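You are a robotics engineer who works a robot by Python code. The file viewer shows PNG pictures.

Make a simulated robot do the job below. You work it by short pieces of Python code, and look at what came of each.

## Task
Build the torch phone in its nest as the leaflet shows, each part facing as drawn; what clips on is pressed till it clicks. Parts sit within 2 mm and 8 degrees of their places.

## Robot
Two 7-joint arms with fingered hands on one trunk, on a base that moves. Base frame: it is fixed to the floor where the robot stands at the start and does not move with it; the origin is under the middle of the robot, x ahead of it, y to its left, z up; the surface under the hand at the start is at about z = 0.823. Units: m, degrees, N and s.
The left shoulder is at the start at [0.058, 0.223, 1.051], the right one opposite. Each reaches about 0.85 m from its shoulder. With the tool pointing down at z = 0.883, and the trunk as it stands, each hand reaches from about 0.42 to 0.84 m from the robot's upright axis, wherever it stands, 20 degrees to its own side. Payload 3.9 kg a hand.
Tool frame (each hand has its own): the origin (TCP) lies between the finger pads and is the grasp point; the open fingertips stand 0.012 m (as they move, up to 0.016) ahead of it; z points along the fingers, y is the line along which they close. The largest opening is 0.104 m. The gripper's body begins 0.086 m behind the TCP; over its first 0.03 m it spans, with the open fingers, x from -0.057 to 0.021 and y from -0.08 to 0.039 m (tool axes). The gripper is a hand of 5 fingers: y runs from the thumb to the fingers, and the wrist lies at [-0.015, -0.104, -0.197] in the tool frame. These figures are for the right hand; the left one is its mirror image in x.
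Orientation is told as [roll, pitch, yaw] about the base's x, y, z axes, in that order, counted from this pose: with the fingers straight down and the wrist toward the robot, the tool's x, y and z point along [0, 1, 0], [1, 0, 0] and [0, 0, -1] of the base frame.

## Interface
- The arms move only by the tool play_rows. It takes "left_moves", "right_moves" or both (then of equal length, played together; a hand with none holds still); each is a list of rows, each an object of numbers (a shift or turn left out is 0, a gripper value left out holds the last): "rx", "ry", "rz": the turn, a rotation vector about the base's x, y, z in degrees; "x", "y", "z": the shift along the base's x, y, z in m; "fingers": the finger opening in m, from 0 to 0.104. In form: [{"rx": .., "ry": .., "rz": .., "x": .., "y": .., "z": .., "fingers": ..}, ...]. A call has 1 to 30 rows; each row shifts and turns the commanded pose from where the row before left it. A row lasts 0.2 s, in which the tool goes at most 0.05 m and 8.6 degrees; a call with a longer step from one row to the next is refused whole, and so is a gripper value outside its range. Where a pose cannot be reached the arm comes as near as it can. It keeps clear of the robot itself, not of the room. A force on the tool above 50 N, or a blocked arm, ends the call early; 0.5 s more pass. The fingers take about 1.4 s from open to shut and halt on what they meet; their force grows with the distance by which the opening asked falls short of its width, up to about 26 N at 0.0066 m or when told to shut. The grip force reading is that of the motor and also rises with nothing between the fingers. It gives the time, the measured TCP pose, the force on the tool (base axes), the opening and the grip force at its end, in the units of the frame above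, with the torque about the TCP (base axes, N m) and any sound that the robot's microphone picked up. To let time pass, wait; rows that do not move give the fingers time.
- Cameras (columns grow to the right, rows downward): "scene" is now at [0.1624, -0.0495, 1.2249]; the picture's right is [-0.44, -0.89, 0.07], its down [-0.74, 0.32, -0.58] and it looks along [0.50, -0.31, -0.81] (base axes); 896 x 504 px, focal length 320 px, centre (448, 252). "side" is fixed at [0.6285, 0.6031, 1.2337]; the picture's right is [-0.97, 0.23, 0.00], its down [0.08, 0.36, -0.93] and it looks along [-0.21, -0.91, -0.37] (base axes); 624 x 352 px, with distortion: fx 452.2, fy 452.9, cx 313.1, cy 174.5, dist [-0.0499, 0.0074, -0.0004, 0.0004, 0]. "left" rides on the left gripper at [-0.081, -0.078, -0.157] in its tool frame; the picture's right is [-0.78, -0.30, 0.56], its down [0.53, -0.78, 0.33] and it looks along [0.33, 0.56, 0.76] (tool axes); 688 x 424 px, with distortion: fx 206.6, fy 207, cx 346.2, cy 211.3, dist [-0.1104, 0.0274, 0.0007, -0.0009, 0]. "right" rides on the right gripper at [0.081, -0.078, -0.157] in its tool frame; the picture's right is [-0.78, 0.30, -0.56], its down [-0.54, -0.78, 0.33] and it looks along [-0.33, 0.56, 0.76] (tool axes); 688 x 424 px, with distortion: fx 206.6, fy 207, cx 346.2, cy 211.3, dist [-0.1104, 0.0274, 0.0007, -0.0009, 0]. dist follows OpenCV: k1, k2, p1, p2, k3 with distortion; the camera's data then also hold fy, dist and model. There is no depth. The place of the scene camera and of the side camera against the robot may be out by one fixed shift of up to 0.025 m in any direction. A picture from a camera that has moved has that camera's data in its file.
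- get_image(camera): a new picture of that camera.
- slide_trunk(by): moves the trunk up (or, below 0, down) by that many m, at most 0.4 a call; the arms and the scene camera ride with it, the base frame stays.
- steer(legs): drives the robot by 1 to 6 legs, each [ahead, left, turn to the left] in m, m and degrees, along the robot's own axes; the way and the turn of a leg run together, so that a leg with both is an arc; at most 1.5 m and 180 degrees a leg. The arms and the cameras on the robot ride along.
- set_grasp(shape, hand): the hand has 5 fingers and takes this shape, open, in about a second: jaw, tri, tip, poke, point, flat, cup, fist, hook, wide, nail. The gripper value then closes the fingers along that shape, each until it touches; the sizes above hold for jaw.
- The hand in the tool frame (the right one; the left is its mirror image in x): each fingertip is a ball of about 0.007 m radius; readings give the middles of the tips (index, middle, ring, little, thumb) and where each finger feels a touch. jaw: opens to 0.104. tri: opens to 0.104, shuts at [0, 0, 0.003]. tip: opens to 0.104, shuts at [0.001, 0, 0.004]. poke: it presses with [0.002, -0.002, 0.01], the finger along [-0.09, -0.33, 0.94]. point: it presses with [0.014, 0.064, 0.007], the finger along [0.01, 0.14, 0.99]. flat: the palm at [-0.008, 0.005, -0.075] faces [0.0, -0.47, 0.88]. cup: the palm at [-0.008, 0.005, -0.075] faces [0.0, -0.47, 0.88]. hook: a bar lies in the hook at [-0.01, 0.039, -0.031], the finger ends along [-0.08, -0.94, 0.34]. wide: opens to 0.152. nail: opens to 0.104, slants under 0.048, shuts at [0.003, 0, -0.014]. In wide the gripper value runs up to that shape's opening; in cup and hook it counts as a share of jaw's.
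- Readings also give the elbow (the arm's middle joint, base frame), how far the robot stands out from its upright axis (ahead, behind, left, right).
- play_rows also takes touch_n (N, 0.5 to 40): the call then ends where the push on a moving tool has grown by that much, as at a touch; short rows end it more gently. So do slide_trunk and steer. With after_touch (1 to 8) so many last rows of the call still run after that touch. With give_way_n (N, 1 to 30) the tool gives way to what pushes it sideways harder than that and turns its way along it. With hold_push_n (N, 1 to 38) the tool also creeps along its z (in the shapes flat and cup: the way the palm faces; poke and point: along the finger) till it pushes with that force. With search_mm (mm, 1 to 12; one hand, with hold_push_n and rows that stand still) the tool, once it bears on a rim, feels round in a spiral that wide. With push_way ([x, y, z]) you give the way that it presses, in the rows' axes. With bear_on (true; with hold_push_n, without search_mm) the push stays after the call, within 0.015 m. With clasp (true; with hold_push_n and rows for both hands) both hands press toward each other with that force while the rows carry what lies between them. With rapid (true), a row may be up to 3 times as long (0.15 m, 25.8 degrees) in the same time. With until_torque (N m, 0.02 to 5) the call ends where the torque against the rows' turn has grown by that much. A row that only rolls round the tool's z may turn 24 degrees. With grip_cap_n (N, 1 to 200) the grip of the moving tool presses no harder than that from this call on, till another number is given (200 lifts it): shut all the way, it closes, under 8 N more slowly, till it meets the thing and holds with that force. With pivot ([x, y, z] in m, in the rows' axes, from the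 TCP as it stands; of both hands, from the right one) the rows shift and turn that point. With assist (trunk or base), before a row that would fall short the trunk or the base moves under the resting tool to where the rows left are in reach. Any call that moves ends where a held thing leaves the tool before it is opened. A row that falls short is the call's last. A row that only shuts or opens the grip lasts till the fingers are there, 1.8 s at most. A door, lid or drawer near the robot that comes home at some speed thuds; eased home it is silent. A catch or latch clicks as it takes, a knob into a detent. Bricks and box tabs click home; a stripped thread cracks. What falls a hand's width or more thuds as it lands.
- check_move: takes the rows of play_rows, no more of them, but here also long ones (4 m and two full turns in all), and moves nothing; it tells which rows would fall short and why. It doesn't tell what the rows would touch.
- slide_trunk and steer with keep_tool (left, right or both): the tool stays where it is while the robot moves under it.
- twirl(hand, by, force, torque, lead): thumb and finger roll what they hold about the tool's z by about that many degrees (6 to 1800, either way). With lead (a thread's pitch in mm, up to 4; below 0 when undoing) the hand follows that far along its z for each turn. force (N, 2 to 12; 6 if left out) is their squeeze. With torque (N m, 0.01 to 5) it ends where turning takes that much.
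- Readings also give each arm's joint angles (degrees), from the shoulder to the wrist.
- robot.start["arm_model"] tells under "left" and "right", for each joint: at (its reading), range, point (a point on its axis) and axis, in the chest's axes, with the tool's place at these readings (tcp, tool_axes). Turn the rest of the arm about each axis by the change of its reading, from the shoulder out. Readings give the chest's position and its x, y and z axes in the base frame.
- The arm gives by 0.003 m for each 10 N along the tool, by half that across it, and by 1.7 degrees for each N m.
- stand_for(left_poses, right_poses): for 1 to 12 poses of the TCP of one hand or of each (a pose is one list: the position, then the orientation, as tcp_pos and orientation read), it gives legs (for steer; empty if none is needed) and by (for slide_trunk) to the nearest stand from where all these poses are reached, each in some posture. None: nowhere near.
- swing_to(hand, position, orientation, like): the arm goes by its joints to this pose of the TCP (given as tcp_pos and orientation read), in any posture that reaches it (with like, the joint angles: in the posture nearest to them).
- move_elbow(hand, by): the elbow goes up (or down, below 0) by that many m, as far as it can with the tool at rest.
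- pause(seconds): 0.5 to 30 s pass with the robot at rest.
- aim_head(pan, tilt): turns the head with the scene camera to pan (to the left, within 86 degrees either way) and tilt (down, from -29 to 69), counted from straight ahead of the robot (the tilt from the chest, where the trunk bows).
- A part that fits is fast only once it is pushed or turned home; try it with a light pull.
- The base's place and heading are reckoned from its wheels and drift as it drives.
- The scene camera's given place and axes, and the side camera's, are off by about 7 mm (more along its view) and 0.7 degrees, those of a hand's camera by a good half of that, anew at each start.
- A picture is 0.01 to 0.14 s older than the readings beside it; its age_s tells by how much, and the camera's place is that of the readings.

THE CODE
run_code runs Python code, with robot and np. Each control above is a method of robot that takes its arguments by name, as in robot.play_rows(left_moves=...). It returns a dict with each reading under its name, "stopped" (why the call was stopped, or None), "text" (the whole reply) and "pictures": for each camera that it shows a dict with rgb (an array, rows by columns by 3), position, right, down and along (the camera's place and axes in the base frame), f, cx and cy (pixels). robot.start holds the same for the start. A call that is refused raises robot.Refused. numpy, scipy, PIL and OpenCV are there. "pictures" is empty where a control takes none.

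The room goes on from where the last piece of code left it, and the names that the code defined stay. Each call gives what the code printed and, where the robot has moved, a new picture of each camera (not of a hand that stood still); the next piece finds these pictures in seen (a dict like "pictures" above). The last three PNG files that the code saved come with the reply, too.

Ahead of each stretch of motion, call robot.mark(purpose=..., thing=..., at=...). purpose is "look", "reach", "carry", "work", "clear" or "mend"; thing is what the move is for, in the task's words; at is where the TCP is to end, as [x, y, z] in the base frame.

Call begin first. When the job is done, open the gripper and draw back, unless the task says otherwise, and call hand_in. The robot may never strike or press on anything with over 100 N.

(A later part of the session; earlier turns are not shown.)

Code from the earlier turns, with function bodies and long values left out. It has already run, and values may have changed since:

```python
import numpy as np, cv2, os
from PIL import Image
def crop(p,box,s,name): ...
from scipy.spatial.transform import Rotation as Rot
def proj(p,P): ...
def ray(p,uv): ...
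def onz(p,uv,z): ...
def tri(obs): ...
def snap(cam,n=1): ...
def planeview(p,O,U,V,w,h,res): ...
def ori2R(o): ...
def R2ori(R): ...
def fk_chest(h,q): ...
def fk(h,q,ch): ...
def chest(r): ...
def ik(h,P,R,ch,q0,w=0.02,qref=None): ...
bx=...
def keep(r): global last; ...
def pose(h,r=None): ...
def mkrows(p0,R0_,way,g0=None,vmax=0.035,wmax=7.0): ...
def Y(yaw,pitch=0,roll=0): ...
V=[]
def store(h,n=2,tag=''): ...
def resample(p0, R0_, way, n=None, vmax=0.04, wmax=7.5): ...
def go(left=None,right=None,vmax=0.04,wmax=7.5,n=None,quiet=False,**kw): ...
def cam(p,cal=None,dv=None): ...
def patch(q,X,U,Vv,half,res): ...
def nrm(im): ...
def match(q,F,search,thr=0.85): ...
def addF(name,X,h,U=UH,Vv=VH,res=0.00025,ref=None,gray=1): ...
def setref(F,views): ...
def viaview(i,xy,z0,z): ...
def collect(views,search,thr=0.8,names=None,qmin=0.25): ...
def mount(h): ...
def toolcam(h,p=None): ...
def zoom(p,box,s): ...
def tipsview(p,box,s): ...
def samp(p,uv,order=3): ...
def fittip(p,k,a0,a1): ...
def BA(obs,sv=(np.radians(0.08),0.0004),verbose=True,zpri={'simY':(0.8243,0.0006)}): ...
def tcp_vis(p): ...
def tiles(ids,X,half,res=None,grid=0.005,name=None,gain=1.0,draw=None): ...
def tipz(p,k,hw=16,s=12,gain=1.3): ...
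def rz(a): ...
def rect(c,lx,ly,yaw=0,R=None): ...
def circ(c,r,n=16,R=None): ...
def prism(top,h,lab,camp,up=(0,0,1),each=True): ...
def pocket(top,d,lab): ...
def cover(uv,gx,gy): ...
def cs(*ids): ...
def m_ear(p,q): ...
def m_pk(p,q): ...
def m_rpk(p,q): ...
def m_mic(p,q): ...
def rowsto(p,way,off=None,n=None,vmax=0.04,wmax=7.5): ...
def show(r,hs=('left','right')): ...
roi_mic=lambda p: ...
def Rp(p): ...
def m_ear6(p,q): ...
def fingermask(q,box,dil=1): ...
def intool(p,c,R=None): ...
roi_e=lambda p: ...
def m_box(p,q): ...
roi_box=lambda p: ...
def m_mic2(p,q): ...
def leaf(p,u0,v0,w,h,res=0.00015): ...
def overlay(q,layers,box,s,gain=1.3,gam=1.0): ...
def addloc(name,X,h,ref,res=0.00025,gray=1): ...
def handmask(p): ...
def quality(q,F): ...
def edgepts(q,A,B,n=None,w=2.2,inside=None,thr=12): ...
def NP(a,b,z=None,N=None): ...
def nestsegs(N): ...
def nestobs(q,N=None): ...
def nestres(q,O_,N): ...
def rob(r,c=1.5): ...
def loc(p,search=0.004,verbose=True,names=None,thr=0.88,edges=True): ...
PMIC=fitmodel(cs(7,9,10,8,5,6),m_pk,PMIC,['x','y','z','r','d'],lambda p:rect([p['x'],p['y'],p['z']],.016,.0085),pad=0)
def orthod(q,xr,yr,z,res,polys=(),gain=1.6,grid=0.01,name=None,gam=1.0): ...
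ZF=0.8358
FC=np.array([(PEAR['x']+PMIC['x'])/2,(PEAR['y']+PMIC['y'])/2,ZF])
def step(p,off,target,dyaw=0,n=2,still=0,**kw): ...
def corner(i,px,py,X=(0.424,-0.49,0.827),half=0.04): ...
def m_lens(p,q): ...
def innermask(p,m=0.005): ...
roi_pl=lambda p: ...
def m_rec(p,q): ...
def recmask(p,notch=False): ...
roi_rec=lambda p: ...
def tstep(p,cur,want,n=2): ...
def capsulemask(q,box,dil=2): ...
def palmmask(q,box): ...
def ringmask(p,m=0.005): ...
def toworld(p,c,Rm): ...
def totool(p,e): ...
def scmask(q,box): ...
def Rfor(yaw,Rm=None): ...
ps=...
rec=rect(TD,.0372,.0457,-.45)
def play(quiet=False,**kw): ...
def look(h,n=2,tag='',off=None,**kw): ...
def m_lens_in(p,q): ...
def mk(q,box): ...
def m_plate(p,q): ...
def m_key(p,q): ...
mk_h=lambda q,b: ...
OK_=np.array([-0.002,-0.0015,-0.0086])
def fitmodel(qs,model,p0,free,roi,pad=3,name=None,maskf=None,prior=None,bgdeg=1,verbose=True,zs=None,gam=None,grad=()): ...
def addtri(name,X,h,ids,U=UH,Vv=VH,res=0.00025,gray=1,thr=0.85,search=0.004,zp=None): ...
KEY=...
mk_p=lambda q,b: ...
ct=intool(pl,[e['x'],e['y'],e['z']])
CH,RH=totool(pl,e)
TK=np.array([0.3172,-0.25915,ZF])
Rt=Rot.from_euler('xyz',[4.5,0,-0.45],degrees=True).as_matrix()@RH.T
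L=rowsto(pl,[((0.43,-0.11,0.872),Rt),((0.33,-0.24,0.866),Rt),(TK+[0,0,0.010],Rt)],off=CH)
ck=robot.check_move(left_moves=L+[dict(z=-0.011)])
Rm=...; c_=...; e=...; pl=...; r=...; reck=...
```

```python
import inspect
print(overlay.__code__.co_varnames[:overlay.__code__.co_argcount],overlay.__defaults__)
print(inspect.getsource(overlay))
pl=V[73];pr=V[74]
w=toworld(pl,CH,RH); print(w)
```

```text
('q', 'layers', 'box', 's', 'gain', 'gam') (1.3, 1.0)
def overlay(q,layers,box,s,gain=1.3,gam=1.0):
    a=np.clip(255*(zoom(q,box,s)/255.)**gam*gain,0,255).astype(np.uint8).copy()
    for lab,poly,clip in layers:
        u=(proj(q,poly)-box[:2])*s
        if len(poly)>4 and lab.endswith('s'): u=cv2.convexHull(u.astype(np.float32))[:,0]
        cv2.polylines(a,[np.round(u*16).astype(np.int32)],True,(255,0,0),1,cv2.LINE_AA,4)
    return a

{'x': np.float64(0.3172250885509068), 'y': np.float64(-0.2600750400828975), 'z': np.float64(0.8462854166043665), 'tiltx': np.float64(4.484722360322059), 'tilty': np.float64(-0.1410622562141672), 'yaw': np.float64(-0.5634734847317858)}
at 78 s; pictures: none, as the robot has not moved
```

```python
robot.mark(purpose='carry',thing='keypad',at=[0.3177,-0.2573,0.8295])
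r=step(pl,CH,[0.3172,-0.2593,0.8425],n=2,still=1,touch_n=3)
pl=look('left',off=CH); pr=look('right')
w=toworld(pl,CH,RH); print({k:round(float(v),5) for k,v in w.items()})
def keyview(name='a.png'):
    w=toworld(pl,CH,RH); k=dict(KEY); k.update(w); k['lx']=0.0408;k['ly']=0.0448
    ims=[]
    for p in(pl,pr):
        q=cam(p); uv=proj(q,rect(np.array([0.3172,-0.259,0.838]),0.056,0.06)); b=np.r_[uv.min(0),uv.max(0)].astype(int); s=int(700/max(b[2]-b[0],b[3]-b[1]))+1
        ims.append(overlay(q,m_key(k,q)+[('r',reck,None)],b,s))
    H=max(i.shape[0] for i in ims); Image.fromarray(np.hstack([np.pad(i,((0,H-i.shape[0]),(0,4),(0,0))) for i in ims])).save(name)
keyview()
```

```text
step [-0.03  0.78 -3.79]
t=78.6 stopped=None
 left pos [0.3168, -0.2573, 0.8333] ori [1.0, 0.7, -0.9] F [1.4, -0.2, -0.2] meanF None gap 0.0349 grip 2.7
   tips [-0.0021, 0.0238, -0.0141] [-0.0018, -0.0275, -0.0139] touch [[0.0034, 0.0196, -0.0078], None, None, None, [0.0022, -0.0212, -0.0072]]
view 75 left n 15 med 0.07 max 0.34 edges 49 0.05 [-0.09 -0.08  0.08] [0.9 1.3 0.5] ['screwR', 'covhole', 'simY']
  tcp [ 0.3182 -0.2576  0.8348] [0.91, 0.67, -0.83] point [ 0.31767 -0.25944  0.84287] vis-cmd [ 0.1 -0.9  1.8]
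view 76 right n 27 med 0.08 max 0.33 edges 65 0.09 [ 0.03 -0.   -0.03] [-0.2  0.1  0.3] ['screwL', 'screwR', 'covhole', 'simY']
  tcp [ 0.2393 -0.4996  0.9194] [0.45, -0.09, 35.05] point [ 0.23762 -0.49718  0.92641] vis-cmd [-0.3  0.2 -0.7]
{'x': 0.31767, 'y': -0.25944, 'z': 0.84287, 'tiltx': 4.48466, 'tilty': -0.05586, 'yaw': -0.61199}
at 79 s; pictures: scene, left, side, a.png
```

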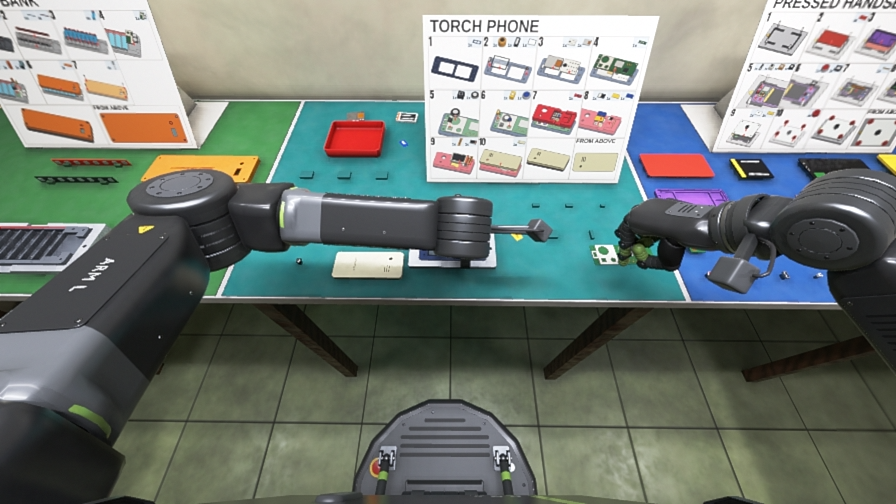

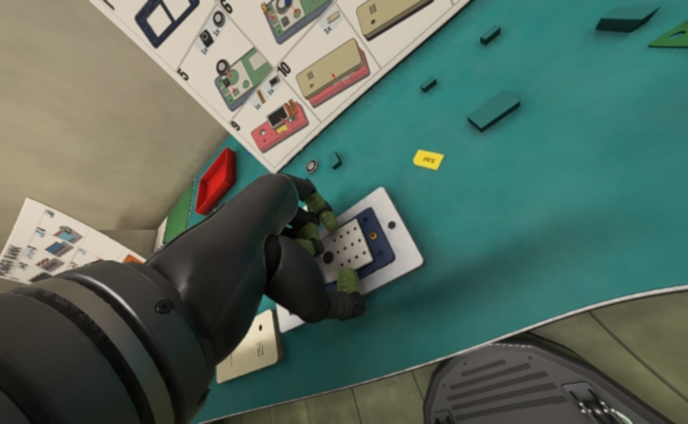

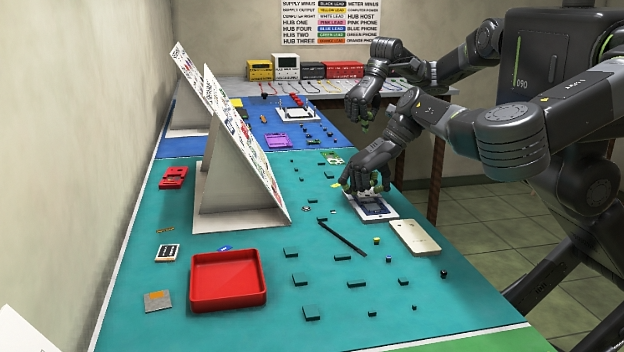

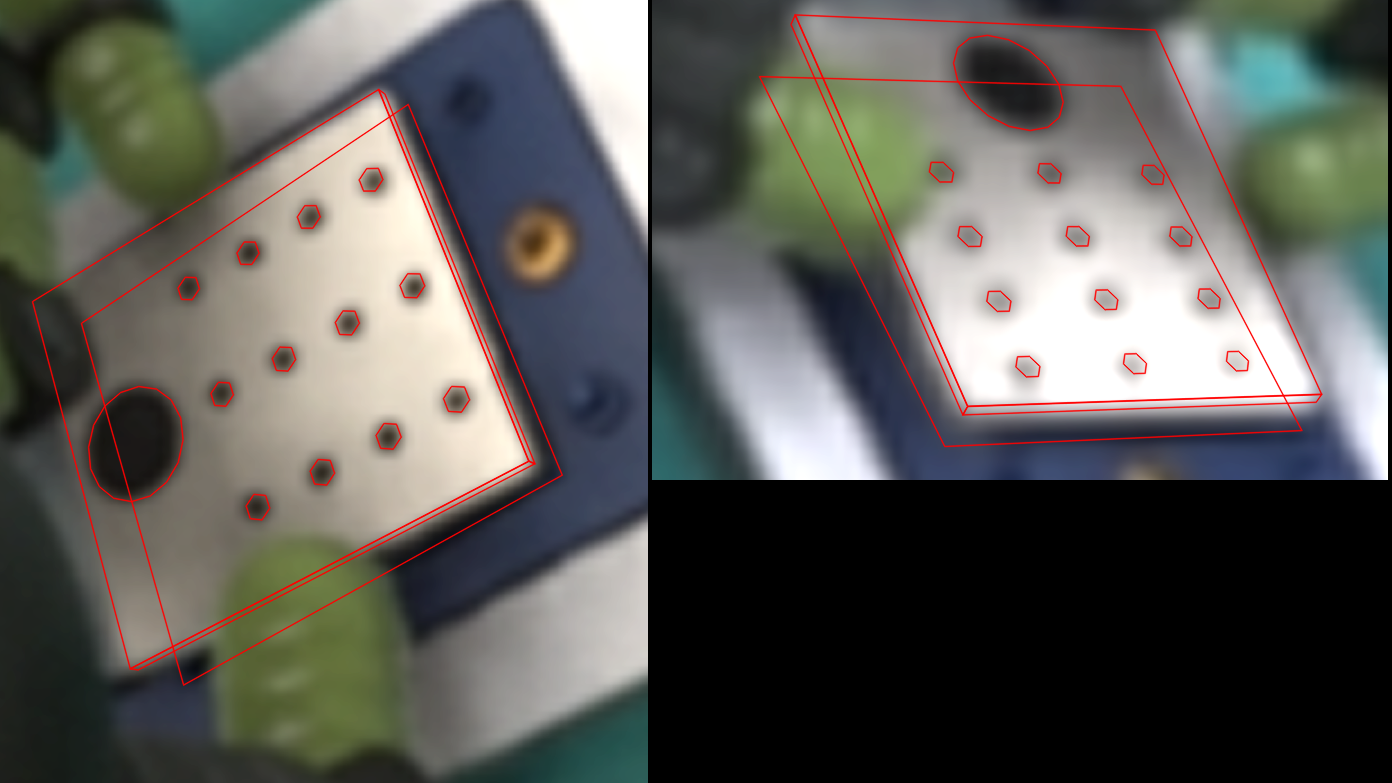

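```python
r=step(pl,CH,[0.3173,-0.2591,0.8397],n=2,still=1,touch_n=3)
pl=look('left',off=CH); pr=look('right')
w=toworld(pl,CH,RH); print({k:round(float(v),5) for k,v in w.items()})
keyview()
```

```text
step [-0.37  0.34 -3.17]
t=79.4 stopped=None
 left pos [0.3174, -0.2582, 0.8302] ori [0.9, 0.7, -0.9] F [0.5, 0.3, 0.4] meanF None gap 0.0349 grip 2.7
   tips [-0.0021, 0.0238, -0.0141] [-0.0018, -0.0275, -0.0139] touch [[0.0015, 0.0201, -0.0082], None, None, None, [0.0024, -0.0212, -0.0067]]
view 77 left n 15 med 0.07 max 0.26 edges 49 0.07 [-0.06 -0.09  0.02] [ 0.7 -0.3  1. ] ['screwR', 'covhole', 'simY']
  tcp [ 0.3172 -0.2581  0.8314] [0.85, 0.67, -0.86] point [ 0.31668 -0.25997  0.83943] vis-cmd [-0.5 -1.8  1.6]
view 78 right n 27 med 0.11 max 0.52 edges 64 0.10 [ 0.03 -0.   -0.02] [-0.2  0.1  0.5] ['screwL', 'screwR', 'covhole', 'simY']
  tcp [ 0.2392 -0.4997  0.9195] [0.45, -0.09, 35.06] point [ 0.23754 -0.49727  0.92652] vis-cmd [-0.3  0.2 -0.6]
{'x': 0.31668, 'y': -0.25997, 'z': 0.83943, 'tiltx': 4.43266, 'tilty': -0.05058, 'yaw': -0.63618}
at 79 s; pictures: scene, left, side, a.png
```

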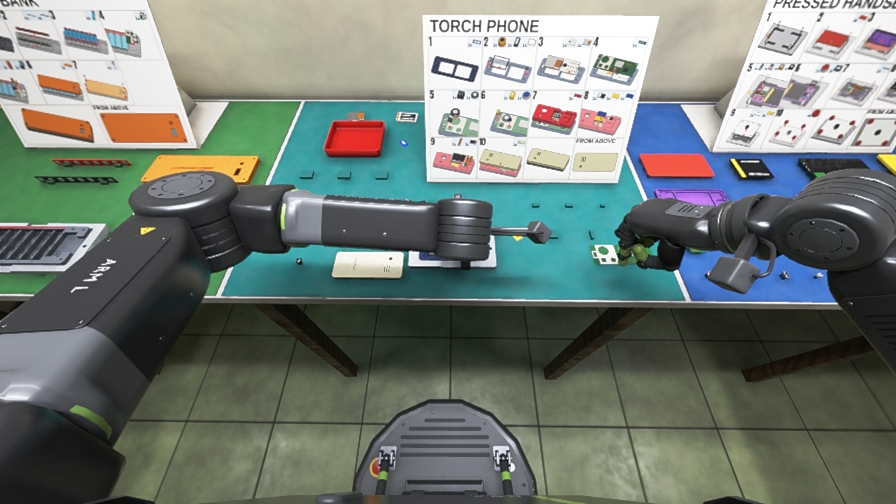

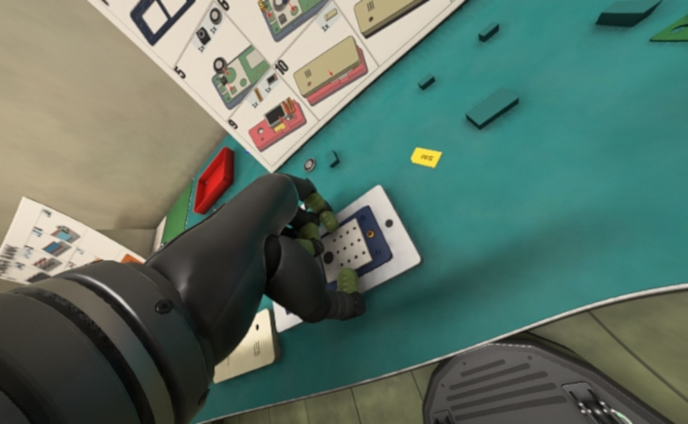

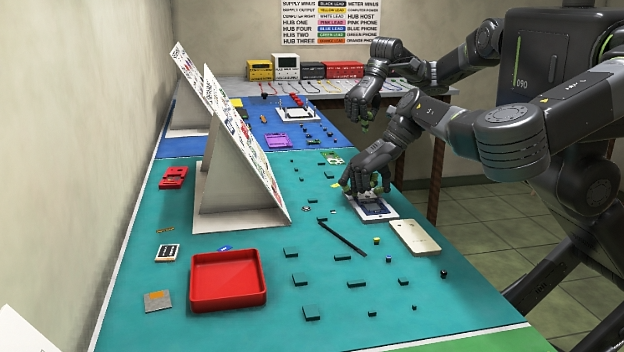

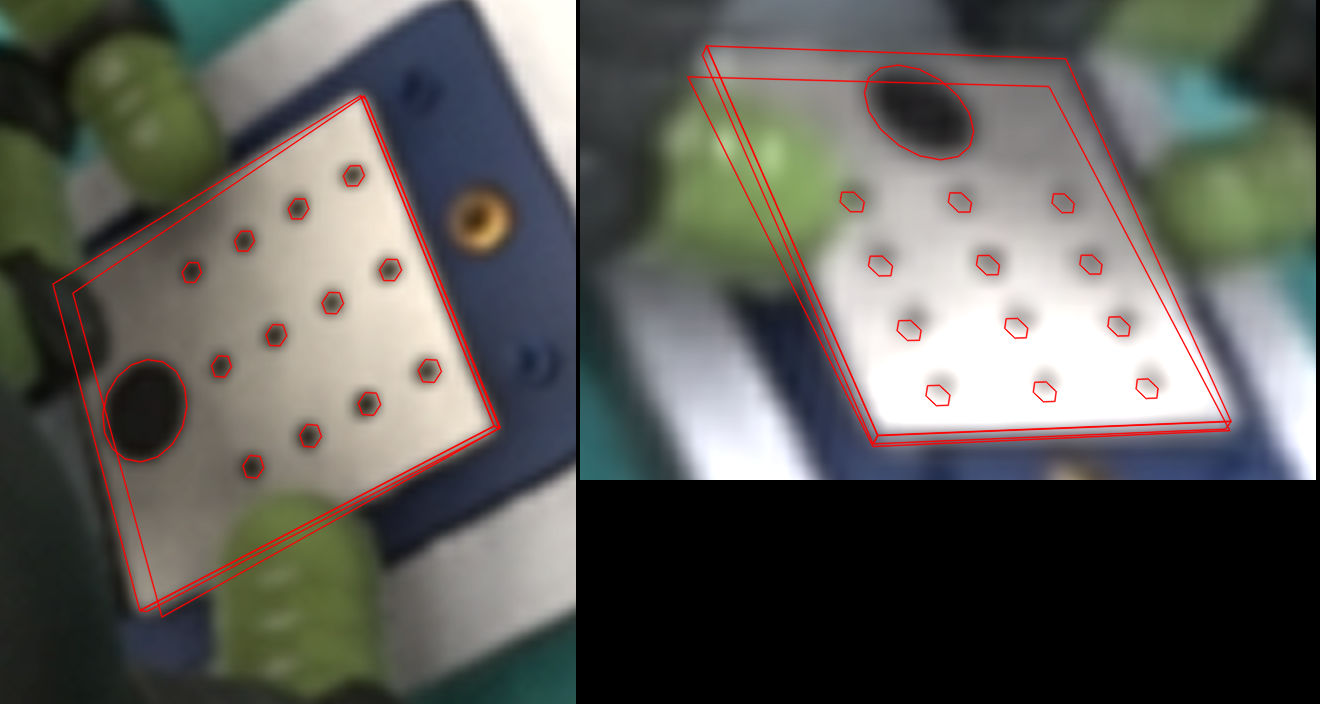

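```python
def keyfit(ps,w,free=('x','y','z','yaw','tiltx'),name=None):
    k=dict(KEY); k.update(w); k['lx']=0.0408;k['ly']=0.0448
    def md(p,q):
        L=m_key(p,q); return [l for l in L if l[0] in('k','d0')]
    def roi(p):
        c=np.array([p['x'],p['y'],p['z']]); return rect(c+Rp(p)@[0.001,0,0],0.031,0.039,R=Rp(p))
    return fitmodel([cam(p) for p in ps],md,k,list(free),roi,pad=0,name=name,maskf=mk_h,bgdeg=2)
for a,b in((75,76),(77,78)):
    w=toworld(V[a],CH,RH)
    print(a,b,'pred',np.round([w['x'],w['y'],w['z']],5))
    k=keyfit([V[a],V[b]],w,name='a.png')
    k2=keyfit([V[b]],w,free=('x','y','yaw'))
    k3=keyfit([V[a]],w,free=('x','y','yaw'))
```

```text
75 76 pred [ 0.31767 -0.25944  0.84287]
x=317.80(0.19) y=-259.50(0.19) z=842.63(0.29) yaw=-1.54(0.25) tiltx=4.41(0.49) rms 7.8
x=317.63(0.12) y=-259.69(0.13) yaw=-1.33(0.43) rms 8.5
x=317.66(0.10) y=-259.61(0.06) yaw=-1.49(0.31) rms 7.0
77 78 pred [ 0.31668 -0.25997  0.83943]
x=316.31(0.18) y=-260.47(0.18) z=840.55(0.26) yaw=-1.50(0.20) tiltx=2.68(0.40) rms 6.8
x=317.29(0.11) y=-259.35(0.12) yaw=-0.50(0.36) rms 7.6
x=317.02(0.10) y=-259.78(0.06) yaw=-1.37(0.30) rms 6.3
at 79 s; pictures: a.png
```

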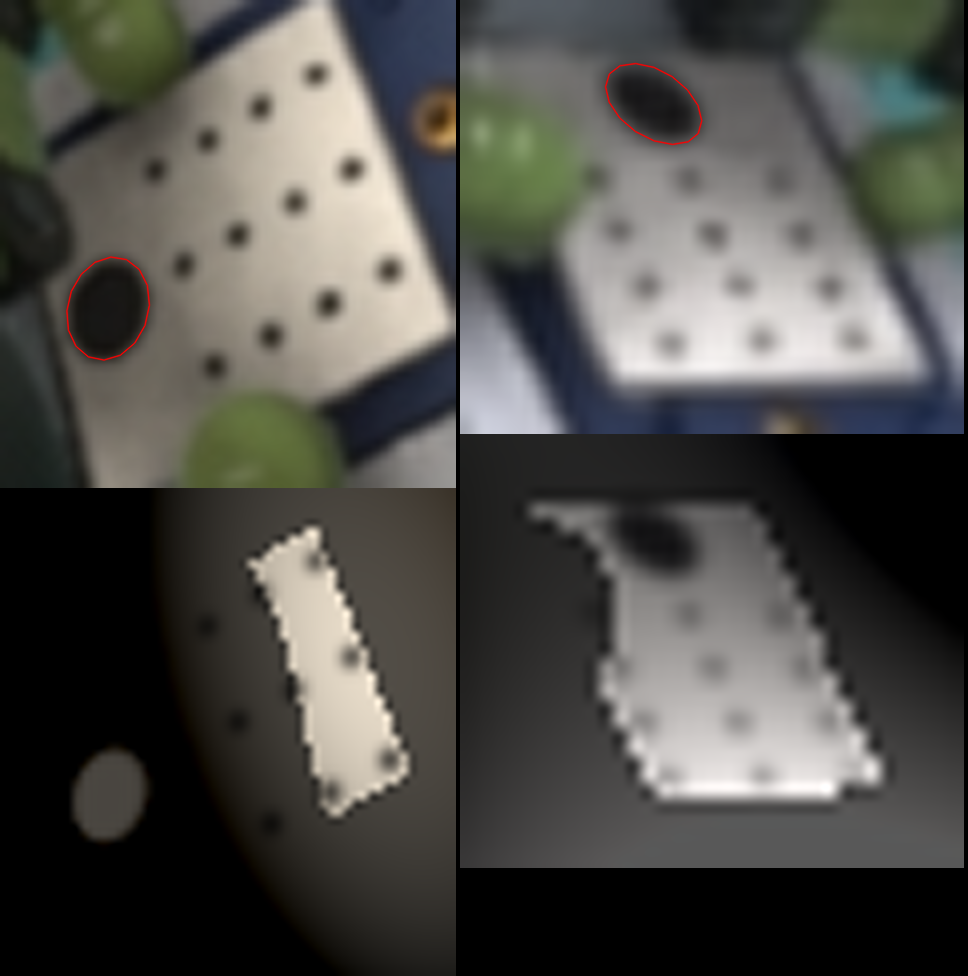

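```python
def keyfit(ps,w,free=('x','y','z','yaw','tiltx'),name=None):
    k=dict(KEY); k.update(w); k['lx']=0.0408;k['ly']=0.0448
    def md(p,q):
        L=m_key(p,q); return [l for l in L if l[0] in('k','d0')]
    def roi(p):
        c=np.array([p['x'],p['y'],p['z']]); return rect(c+Rp(p)@[0.000,-0.0005,0],0.031,0.040,R=Rp(p))
    return fitmodel([cam(p) for p in ps],md,k,list(free),roi,pad=0,name=name,maskf=fingermask,bgdeg=2)
for a,b in((73,74),(75,76),(77,78)):
    w=toworld(V[a],CH,RH)
    print(a,b,'pred',np.round([w['x'],w['y'],w['z']],5))
    k=keyfit([V[a],V[b]],w,free=('x','y','z','yaw','tiltx','tilty'),name='a.png')
    c,Rm=totool(V[a],k); print('   in hand',np.round(c*1e3,2))
```

```text
73 74 pred [ 0.31723 -0.26008  0.84629]
x=316.65(0.13) y=-260.97(0.14) z=847.39(0.23) yaw=-0.26(0.19) tiltx=5.00(0.33) tilty=0.28(0.37) rms 7.3
   in hand [-2.6  -1.16 -9.21]
75 76 pred [ 0.31767 -0.25944  0.84287]
x=317.77(0.14) y=-259.40(0.15) z=842.63(0.25) yaw=-1.10(0.19) tiltx=5.22(0.34) tilty=-0.19(0.41) rms 7.7
   in hand [-1.69 -0.47 -7.86]
77 78 pred [ 0.31668 -0.25997  0.83943]
x=315.99(0.12) y=-260.68(0.13) z=840.89(0.22) yaw=-1.08(0.17) tiltx=2.65(0.28) tilty=0.76(0.34) rms 7.0
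   in hand [-2.42 -1.28 -9.56]
at 79 s; pictures: a.png
```

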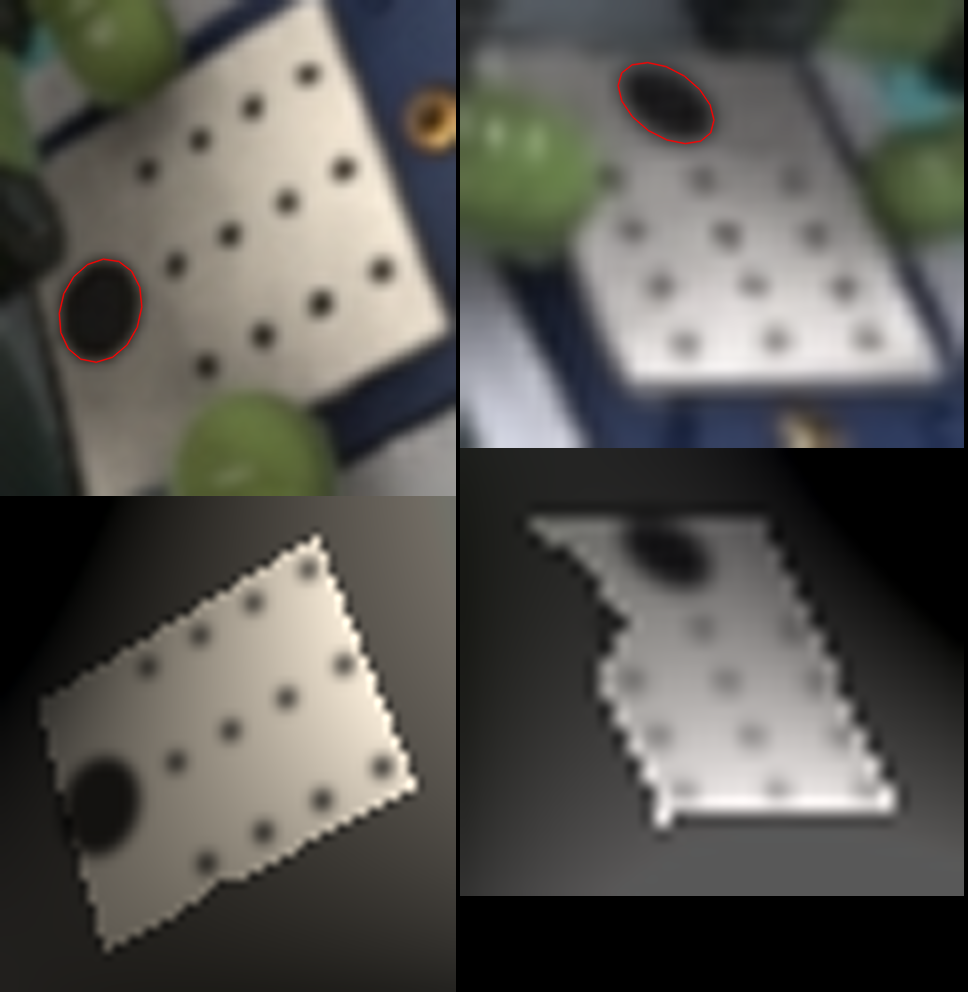

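```python
ps=look('side',4)
def crop(p,box3,size=640,layers=(),gain=1.3,gam=1.0):
    q=cam(p); uv=proj(q,box3); b=np.r_[uv.min(0),uv.max(0)].astype(int); s=int(size/max(b[2]-b[0],b[3]-b[1]))+1
    return overlay(q,list(layers),b,s,gain,gam)
def hs(ims,name='a.png'):
    H=max(i.shape[0] for i in ims); Image.fromarray(np.hstack([np.pad(i,((0,H-i.shape[0]),(0,4),(0,0))) for i in ims])).save(name)
bx=rect(np.array([0.3172,-0.27,0.838]),0.062,0.05)
hs([crop(V[75],bx,gam=0.7,gain=1.0),crop(V[77],bx,gam=0.7,gain=1.0)],'a.png')
hs([crop(V[76],bx,gam=0.7,gain=1.0),crop(V[78],bx,gam=0.7,gain=1.0)],'b.png')
bx=np.vstack([rect(np.array([0.3172,-0.25,0.83]),0.08,0.09),rect(np.array([0.3172,-0.25,0.85]),0.08,0.09)])
hs([crop(ps,bx,gam=0.7,gain=1.0),crop(ps,bx,layers=m_plate(k,cam(ps)),gam=0.7,gain=1.0)],'c.png')
```

```text
view 79 side n 0 med 0.00 max 0.00 edges 54 0.56 [ 0.05  0.12 -0.04] [-0.2  0.9  0.3] []
Traceback (most recent call last):
  File "code82", line 1, in <module>
    ps=look('side',4)
  File "code60", line 14, in look
    t,R=tcp_vis(p)
        ~~~~~~~^^^
  File "code17", line 40, in tcp_vis
    q=cam(p); tc=toolcam(p['cam']); R=Rc(q).T@Rc(tc); return q['position']-R@tc['position'],R
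                 ~~~~~~~^^^^^^^^^^
  File "code15", line 16, in toolcam
    Rm,tm,_=MG[h]; q=dict(p or [v for v in V if v['cam']==h][0])
            ~~^^^
KeyError: 'side'
at 79 s; pictures: none, as the robot has not moved
```

```python
ps=V[79]
def crop(p,box3,size=640,layers=(),gain=1.3,gam=1.0):
    q=cam(p); uv=proj(q,box3); b=np.r_[uv.min(0),uv.max(0)].astype(int); s=int(size/max(b[2]-b[0],b[3]-b[1]))+1
    return overlay(q,list(layers),b,s,gain,gam)
def hst(ims,name='a.png'):
    H=max(i.shape[0] for i in ims); Image.fromarray(np.hstack([np.pad(i,((0,H-i.shape[0]),(0,4),(0,0))) for i in ims])).save(name)
bx=rect(np.array([0.3172,-0.27,0.838]),0.062,0.05)
hst([crop(V[75],bx,gam=0.7,gain=1.0),crop(V[77],bx,gam=0.7,gain=1.0)],'a.png')
hst([crop(V[76],bx,gam=0.7,gain=1.0),crop(V[78],bx,gam=0.7,gain=1.0)],'b.png')
bx=np.vstack([rect(np.array([0.3172,-0.25,0.83]),0.08,0.09),rect(np.array([0.3172,-0.25,0.85]),0.08,0.09)])
hst([crop(ps,bx,gam=0.7,gain=1.0),crop(ps,bx,layers=m_plate(k,cam(ps)),gam=0.7,gain=1.0)],'c.png')
```

```text
at 79 s; pictures: a.png, b.png, c.png
```

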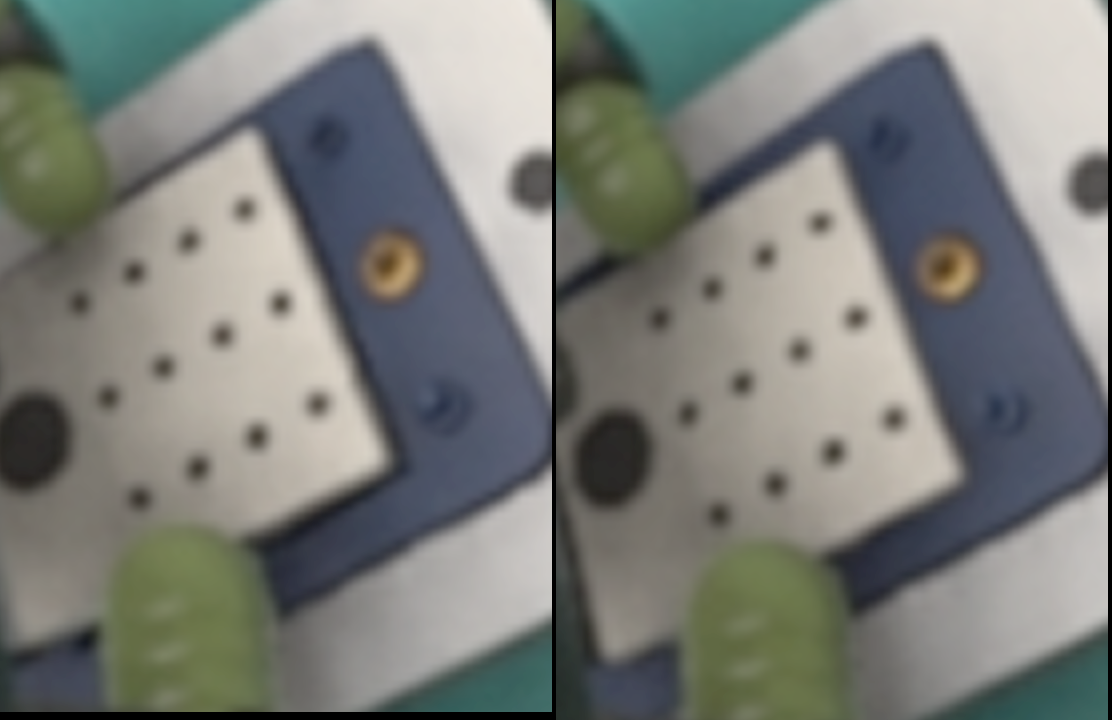

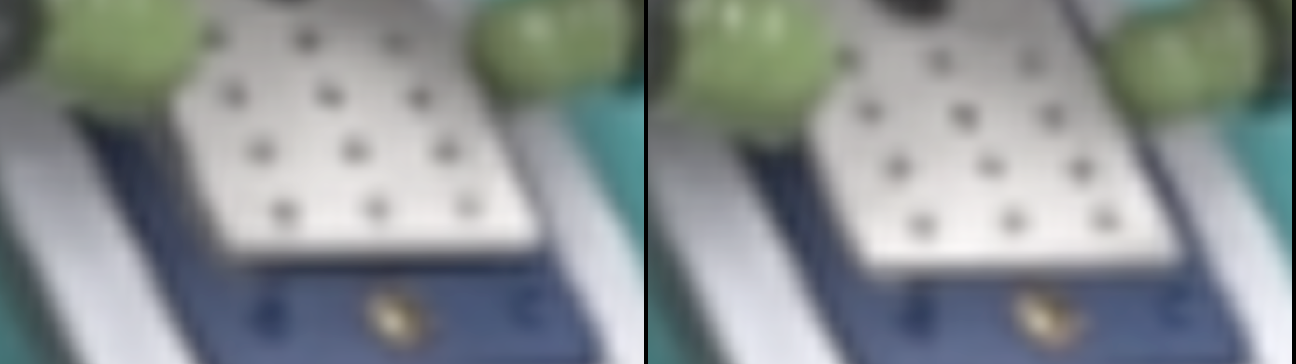

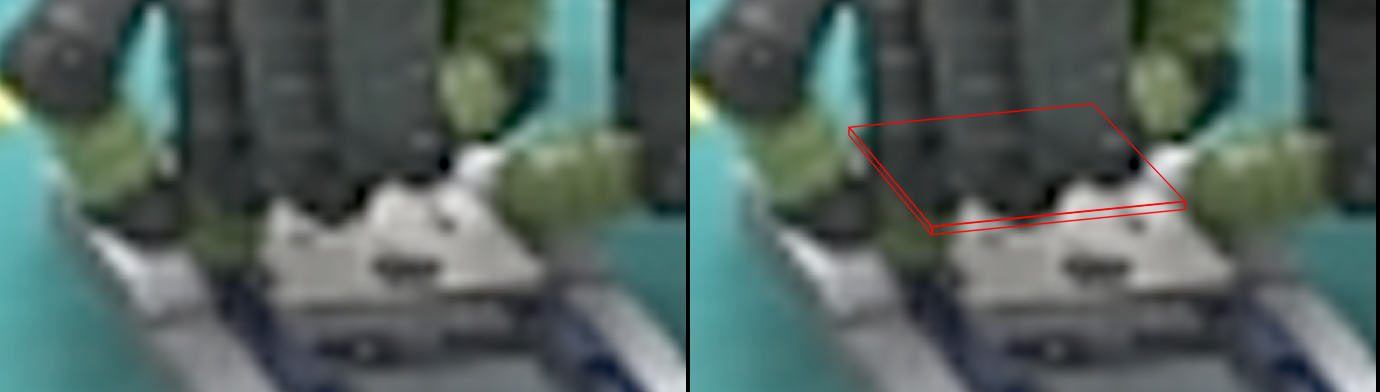

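```python
from scipy.ndimage import map_coordinates
def prof(p,A,B,D,n=41,m=15,lin=True):
    """mean colour along A->B, averaged over offsets +-D"""
    q=cam(p); s=np.linspace(0,1,n)[:,None,None]; t=np.linspace(-1,1,m)[None,:,None]
    X=np.array(A)+(np.array(B)-np.array(A))*s+np.array(D)*t; uv=proj(q,X.reshape(-1,3))
    I=np.stack([map_coordinates(q['rgbf'][...,c],[uv[:,1],uv[:,0]],order=3) for c in range(3)],-1).reshape(n,m,3).mean(1)
    return I
import matplotlib; matplotlib.use('Agg'); import matplotlib.pyplot as plt
fig,ax=plt.subplots(2,2,figsize=(13,9))
ys=np.linspace(-0.286,-0.270,65)
for i in(75,77):
    I=prof(V[i],[0.3172,ys[0],ZF],[0.3172,ys[-1],ZF],[0.015,-0.0001,0],65); ax[0,0].plot(ys*1e3,I[:,0],label=str(i)+'R'); ax[0,0].plot(ys*1e3,I[:,2],'--',label=str(i)+'B')
for i in(76,78):
    I=prof(V[i],[0.3172,ys[0],ZF],[0.3172,ys[-1],ZF],[0.015,-0.0001,0],65); ax[0,1].plot(ys*1e3,I[:,0],label=str(i)+'R'); ax[0,1].plot(ys*1e3,I[:,2],'--',label=str(i)+'B')
xs=np.linspace(0.290,0.306,65)
for i in(75,77):
    I=prof(V[i],[xs[0],-0.274,ZF],[xs[-1],-0.274,ZF],[0,0.003,0],65); ax[1,0].plot(xs*1e3,I[:,0],label=str(i)+'R'); ax[1,0].plot(xs*1e3,I[:,2],'--')
xs2=np.linspace(0.334,0.350,65)
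for i in(75,77,78):
    I=prof(V[i],[xs2[0],-0.274,ZF],[xs2[-1],-0.274,ZF],[0,0.003,0],65); ax[1,1].plot(xs2*1e3,I[:,0],label=str(i)+'R')
for a in ax.ravel(): a.grid(); a.legend()
ax[0,0].axvline(-282);ax[0,1].axvline(-282);ax[1,0].axvline(296.35);ax[1,1].axvline(337.85)
plt.savefig('a.png')
print(cam(V[77])['position'],cam(V[78])['position'])
```

```text
Traceback (most recent call last):
  File "code84", line 8, in <module>
    import matplotlib; matplotlib.use('Agg'); import matplotlib.pyplot as plt
    ^^^^^^^^^^^^^^^^^
ModuleNotFoundError: No module named 'matplotlib'
at 79 s; pictures: none, as the robot has not moved
```

```python
def plot(curves,vl=(),W=640,H=330,title=''):
    im=np.full((H,W,3),255,np.uint8); x0=min(c[0].min() for c in curves); x1=max(c[0].max() for c in curves)
    X=lambda x:(np.array(x)-x0)/(x1-x0)*(W-1); Yy=lambda y:H-15-np.array(y)/260*(H-20)
    for g in np.arange(np.ceil(x0),x1):
        cv2.line(im,(int(X(g)),0),(int(X(g)),H),(225,225,225),1)
        if g%2==0: cv2.putText(im,'%d'%g,(int(X(g))-12,H-2),0,0.35,(0,0,0),1)
    for v in vl: cv2.line(im,(int(X(v)),0),(int(X(v)),H),(255,0,255),1)
    cols=[(220,0,0),(0,0,220),(0,150,0),(200,120,0),(0,160,160),(0,0,0)]
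    for i,c in enumerate(curves):
        cv2.polylines(im,[np.round(np.c_[X(c[0]),Yy(c[1])]).astype(np.int32)],False,cols[i%6],1,cv2.LINE_AA); cv2.putText(im,c[2],(5,30+14*i),0,0.4,cols[i%6],1)
    cv2.putText(im,title,(5,12),0,0.45,(0,0,0),1)
    return im
ys=np.linspace(-0.286,-0.270,65); xs=np.linspace(0.290,0.306,65); xs2=np.linspace(0.334,0.350,65)
A=[];B=[];C=[];D=[]
for i in(75,77):
    I=prof(V[i],[0.3172,ys[0],ZF],[0.3172,ys[-1],ZF],[0.015,-0.0001,0],65); A+=[(ys*1e3,I[:,0],'%dR'%i),(ys*1e3,I[:,2],'%dB'%i)]
    I=prof(V[i],[xs[0],-0.274,ZF],[xs[-1],-0.274,ZF],[0,0.003,0],65); C+=[(xs*1e3,I[:,0],'%dR'%i),(xs*1e3,I[:,2],'%dB'%i)]
for i in(76,78):
    I=prof(V[i],[0.3172,ys[0],ZF],[0.3172,ys[-1],ZF],[0.015,-0.0001,0],65); B+=[(ys*1e3,I[:,0],'%dR'%i),(ys*1e3,I[:,2],'%dB'%i)]
for i in(75,77,78):
    I=prof(V[i],[xs2[0],-0.274,ZF],[xs2[-1],-0.274,ZF],[0,0.003,0],65); D+=[(xs2*1e3,I[:,0],'%dR'%i)]
Image.fromarray(np.vstack([np.hstack([plot(A,[-282],title='left y'),plot(B,[-282],title='right y')]),np.hstack([plot(C,[296.35],title='near x'),plot(D,[337.85],title='far x')])])).save('a.png')
print(cam(V[77])['position'],cam(V[78])['position'])
```

```text
[ 0.24237437 -0.34251597  0.98448114] [ 0.12316737 -0.4752787   1.08028543]
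at 79 s; pictures: a.png
```

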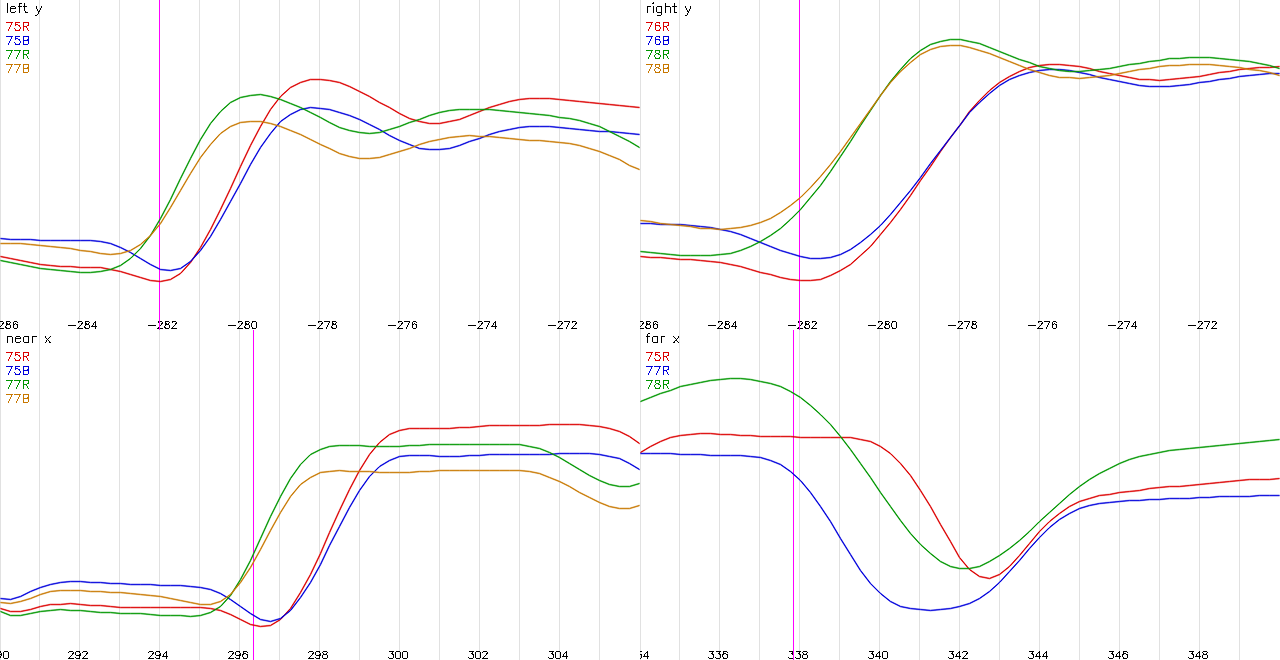

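```python
CH=np.array([-2.3,-1.05,-9.0])*1e-3
r=play(left_moves=[dict(x=0.0009,y=0.0011),dict(),dict()])
pl=look('left',off=CH); pr=look('right')
w=toworld(pl,CH,RH)
k=keyfit([pl,pr],w,free=('x','y','z','yaw','tiltx','tilty'))
c,Rm=totool(pl,k); print('   in hand',np.round(c*1e3,2))
def keyprof(ids,name='b.png'):
    A=[];C=[];D=[]
    for i in ids:
        I=prof(V[i],[0.3172,ys[0],ZF],[0.3172,ys[-1],ZF],[0.015,-0.0001,0],65); A+=[(ys*1e3,I[:,0],'%dR'%i)]
        I=prof(V[i],[xs[0],-0.274,ZF],[xs[-1],-0.274,ZF],[0,0.003,0],65); C+=[(xs*1e3,I[:,0],'%dR'%i)]
        I=prof(V[i],[xs2[0],-0.274,ZF],[xs2[-1],-0.274,ZF],[0,0.003,0],65); D+=[(xs2*1e3,I[:,0],'%dR'%i)]
    Image.fromarray(np.hstack([plot(A,[-282],W=460,title='y'),plot(C,[296.35],W=460,title='near x'),plot(D,[337.85],W=460,title='far x')])).save(name)
keyprof([77,78,pl['i'],pr['i']])
bx=rect(np.array([0.3172,-0.262,0.838]),0.062,0.06)
hst([crop(pl,bx,gam=0.7,gain=1.0),crop(pr,bx,gam=0.7,gain=1.0)],'a.png')
```

```text
t=80.1 stopped=None
 left pos [0.3179, -0.2558, 0.8297] ori [1.0, 0.7, -0.9] F [-0.2, -0.5, -0.7] meanF [-0.35, -0.19, -0.19] gap 0.0349 grip 2.9
   tips [-0.0021, 0.0238, -0.0141] [-0.0018, -0.0275, -0.0139] touch [[0.0021, 0.0204, -0.0078], None, None, None, [0.0025, -0.0217, -0.0072]]
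view 80 left n 15 med 0.07 max 0.31 edges 50 0.06 [-0.12  0.02  0.02] [0.4 0.7 1.2] ['screwR', 'covhole', 'simY']
  tcp [ 0.3187 -0.2569  0.8308] [0.86, 0.66, -0.87] point [ 0.31774 -0.25932  0.83974] vis-cmd [ 0.1 -1.7  1. ]
view 81 right n 27 med 0.08 max 0.22 edges 65 0.10 [ 0.03  0.01 -0.01] [-0.1 -0.   0.5] ['screwL', 'screwR', 'covhole', 'simY']
  tcp [ 0.2393 -0.4997  0.9195] [0.45, -0.07, 35.07] point [ 0.23764 -0.49731  0.92651] vis-cmd [-0.2  0.1 -0.6]
x=317.53(0.14) y=-259.48(0.15) z=840.19(0.25) yaw=-1.12(0.17) tiltx=3.72(0.32) tilty=0.61(0.38) rms 7.4
   in hand [-2.45 -1.26 -9.45]
at 80 s; pictures: scene, side, b.png, a.png
```

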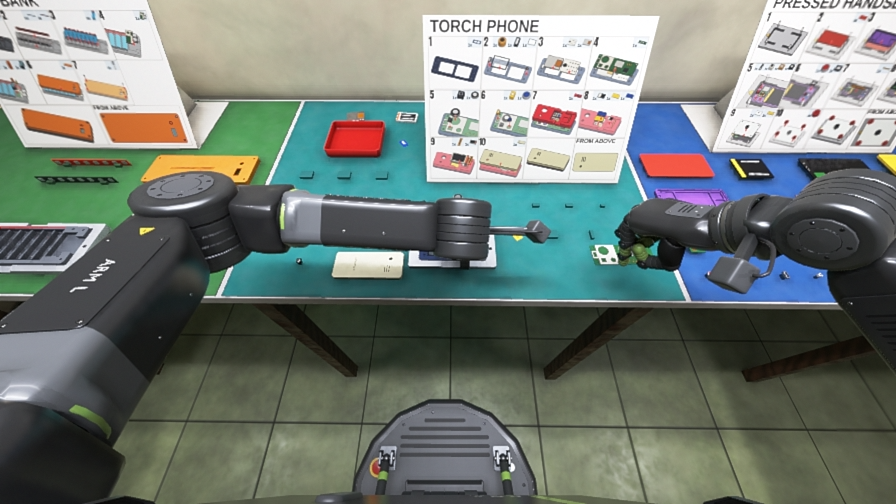

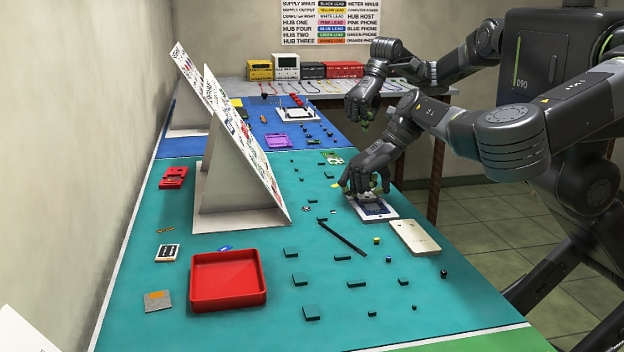

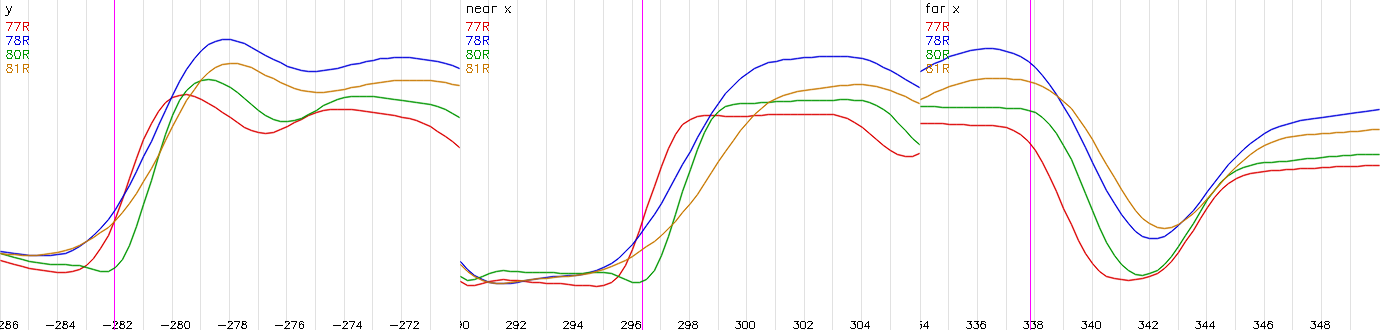

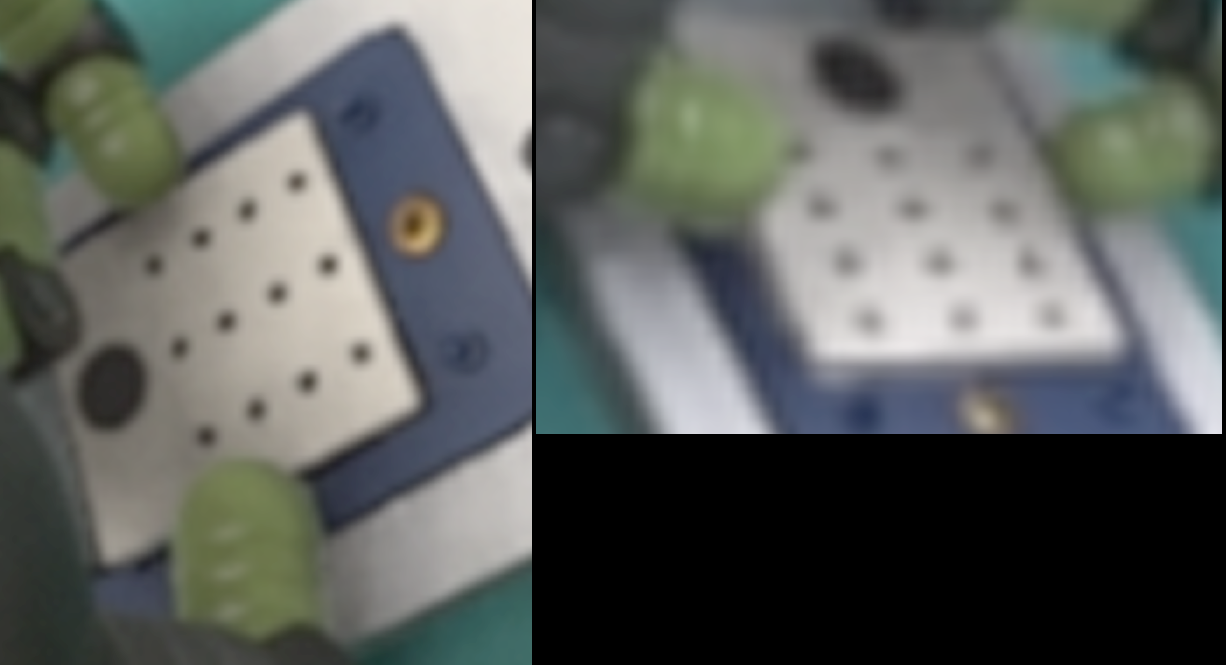

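```python
r=play(left_moves=[dict(y=0.0002,z=-0.0008),dict(z=-0.0008),dict(),dict()],touch_n=3)
pl=look('left',off=CH); pr=look('right')
w=toworld(pl,CH,RH)
k=keyfit([pl,pr],w,free=('x','y','z','yaw','tiltx','tilty'))
c,Rm=totool(pl,k); print('   in hand',np.round(c*1e3,2))
keyprof([80,81,pl['i'],pr['i']])
hst([crop(pl,bx,gam=0.7,gain=1.0),crop(pr,bx,gam=0.7,gain=1.0)],'a.png')
```

```text
t=81.1 stopped=None
 left pos [0.3186, -0.2561, 0.829] ori [1.0, 0.6, -0.9] F [0.0, 0.1, -0.4] meanF [0.26, 0.01, 0.05] gap 0.0349 grip 3.0
   tips [-0.0021, 0.0238, -0.0141] [-0.0018, -0.0275, -0.0139] touch [[0.0017, 0.0197, -0.0078], None, None, None, [0.0028, -0.0215, -0.0069]]
view 82 left n 16 med 0.08 max 0.30 edges 49 0.06 [-0.14 -0.05 -0.03] [-0.   0.5  0.2] ['screwR', 'covhole', 'simY']
  tcp [ 0.3182 -0.2558  0.8299] [0.88, 0.64, -0.86] point [ 0.31726 -0.25819  0.83887] vis-cmd [-0.3 -0.7  1.7]
view 83 right n 26 med 0.11 max 0.58 edges 65 0.10 [ 0.03 -0.02 -0.02] [-0.2  0.   0.3] ['screwL', 'screwR', 'covhole', 'simY']
  tcp [ 0.2393 -0.4997  0.9194] [0.43, -0.1, 35.05] point [ 0.23758 -0.49731  0.92641] vis-cmd [-0.3  0.1 -0.7]
x=317.12(0.13) y=-258.29(0.13) z=839.21(0.22) yaw=-1.16(0.17) tiltx=3.84(0.31) tilty=0.37(0.37) rms 7.2
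   in hand [-2.4  -1.19 -9.34]
at 81 s; pictures: scene, side, b.png, a.png
```

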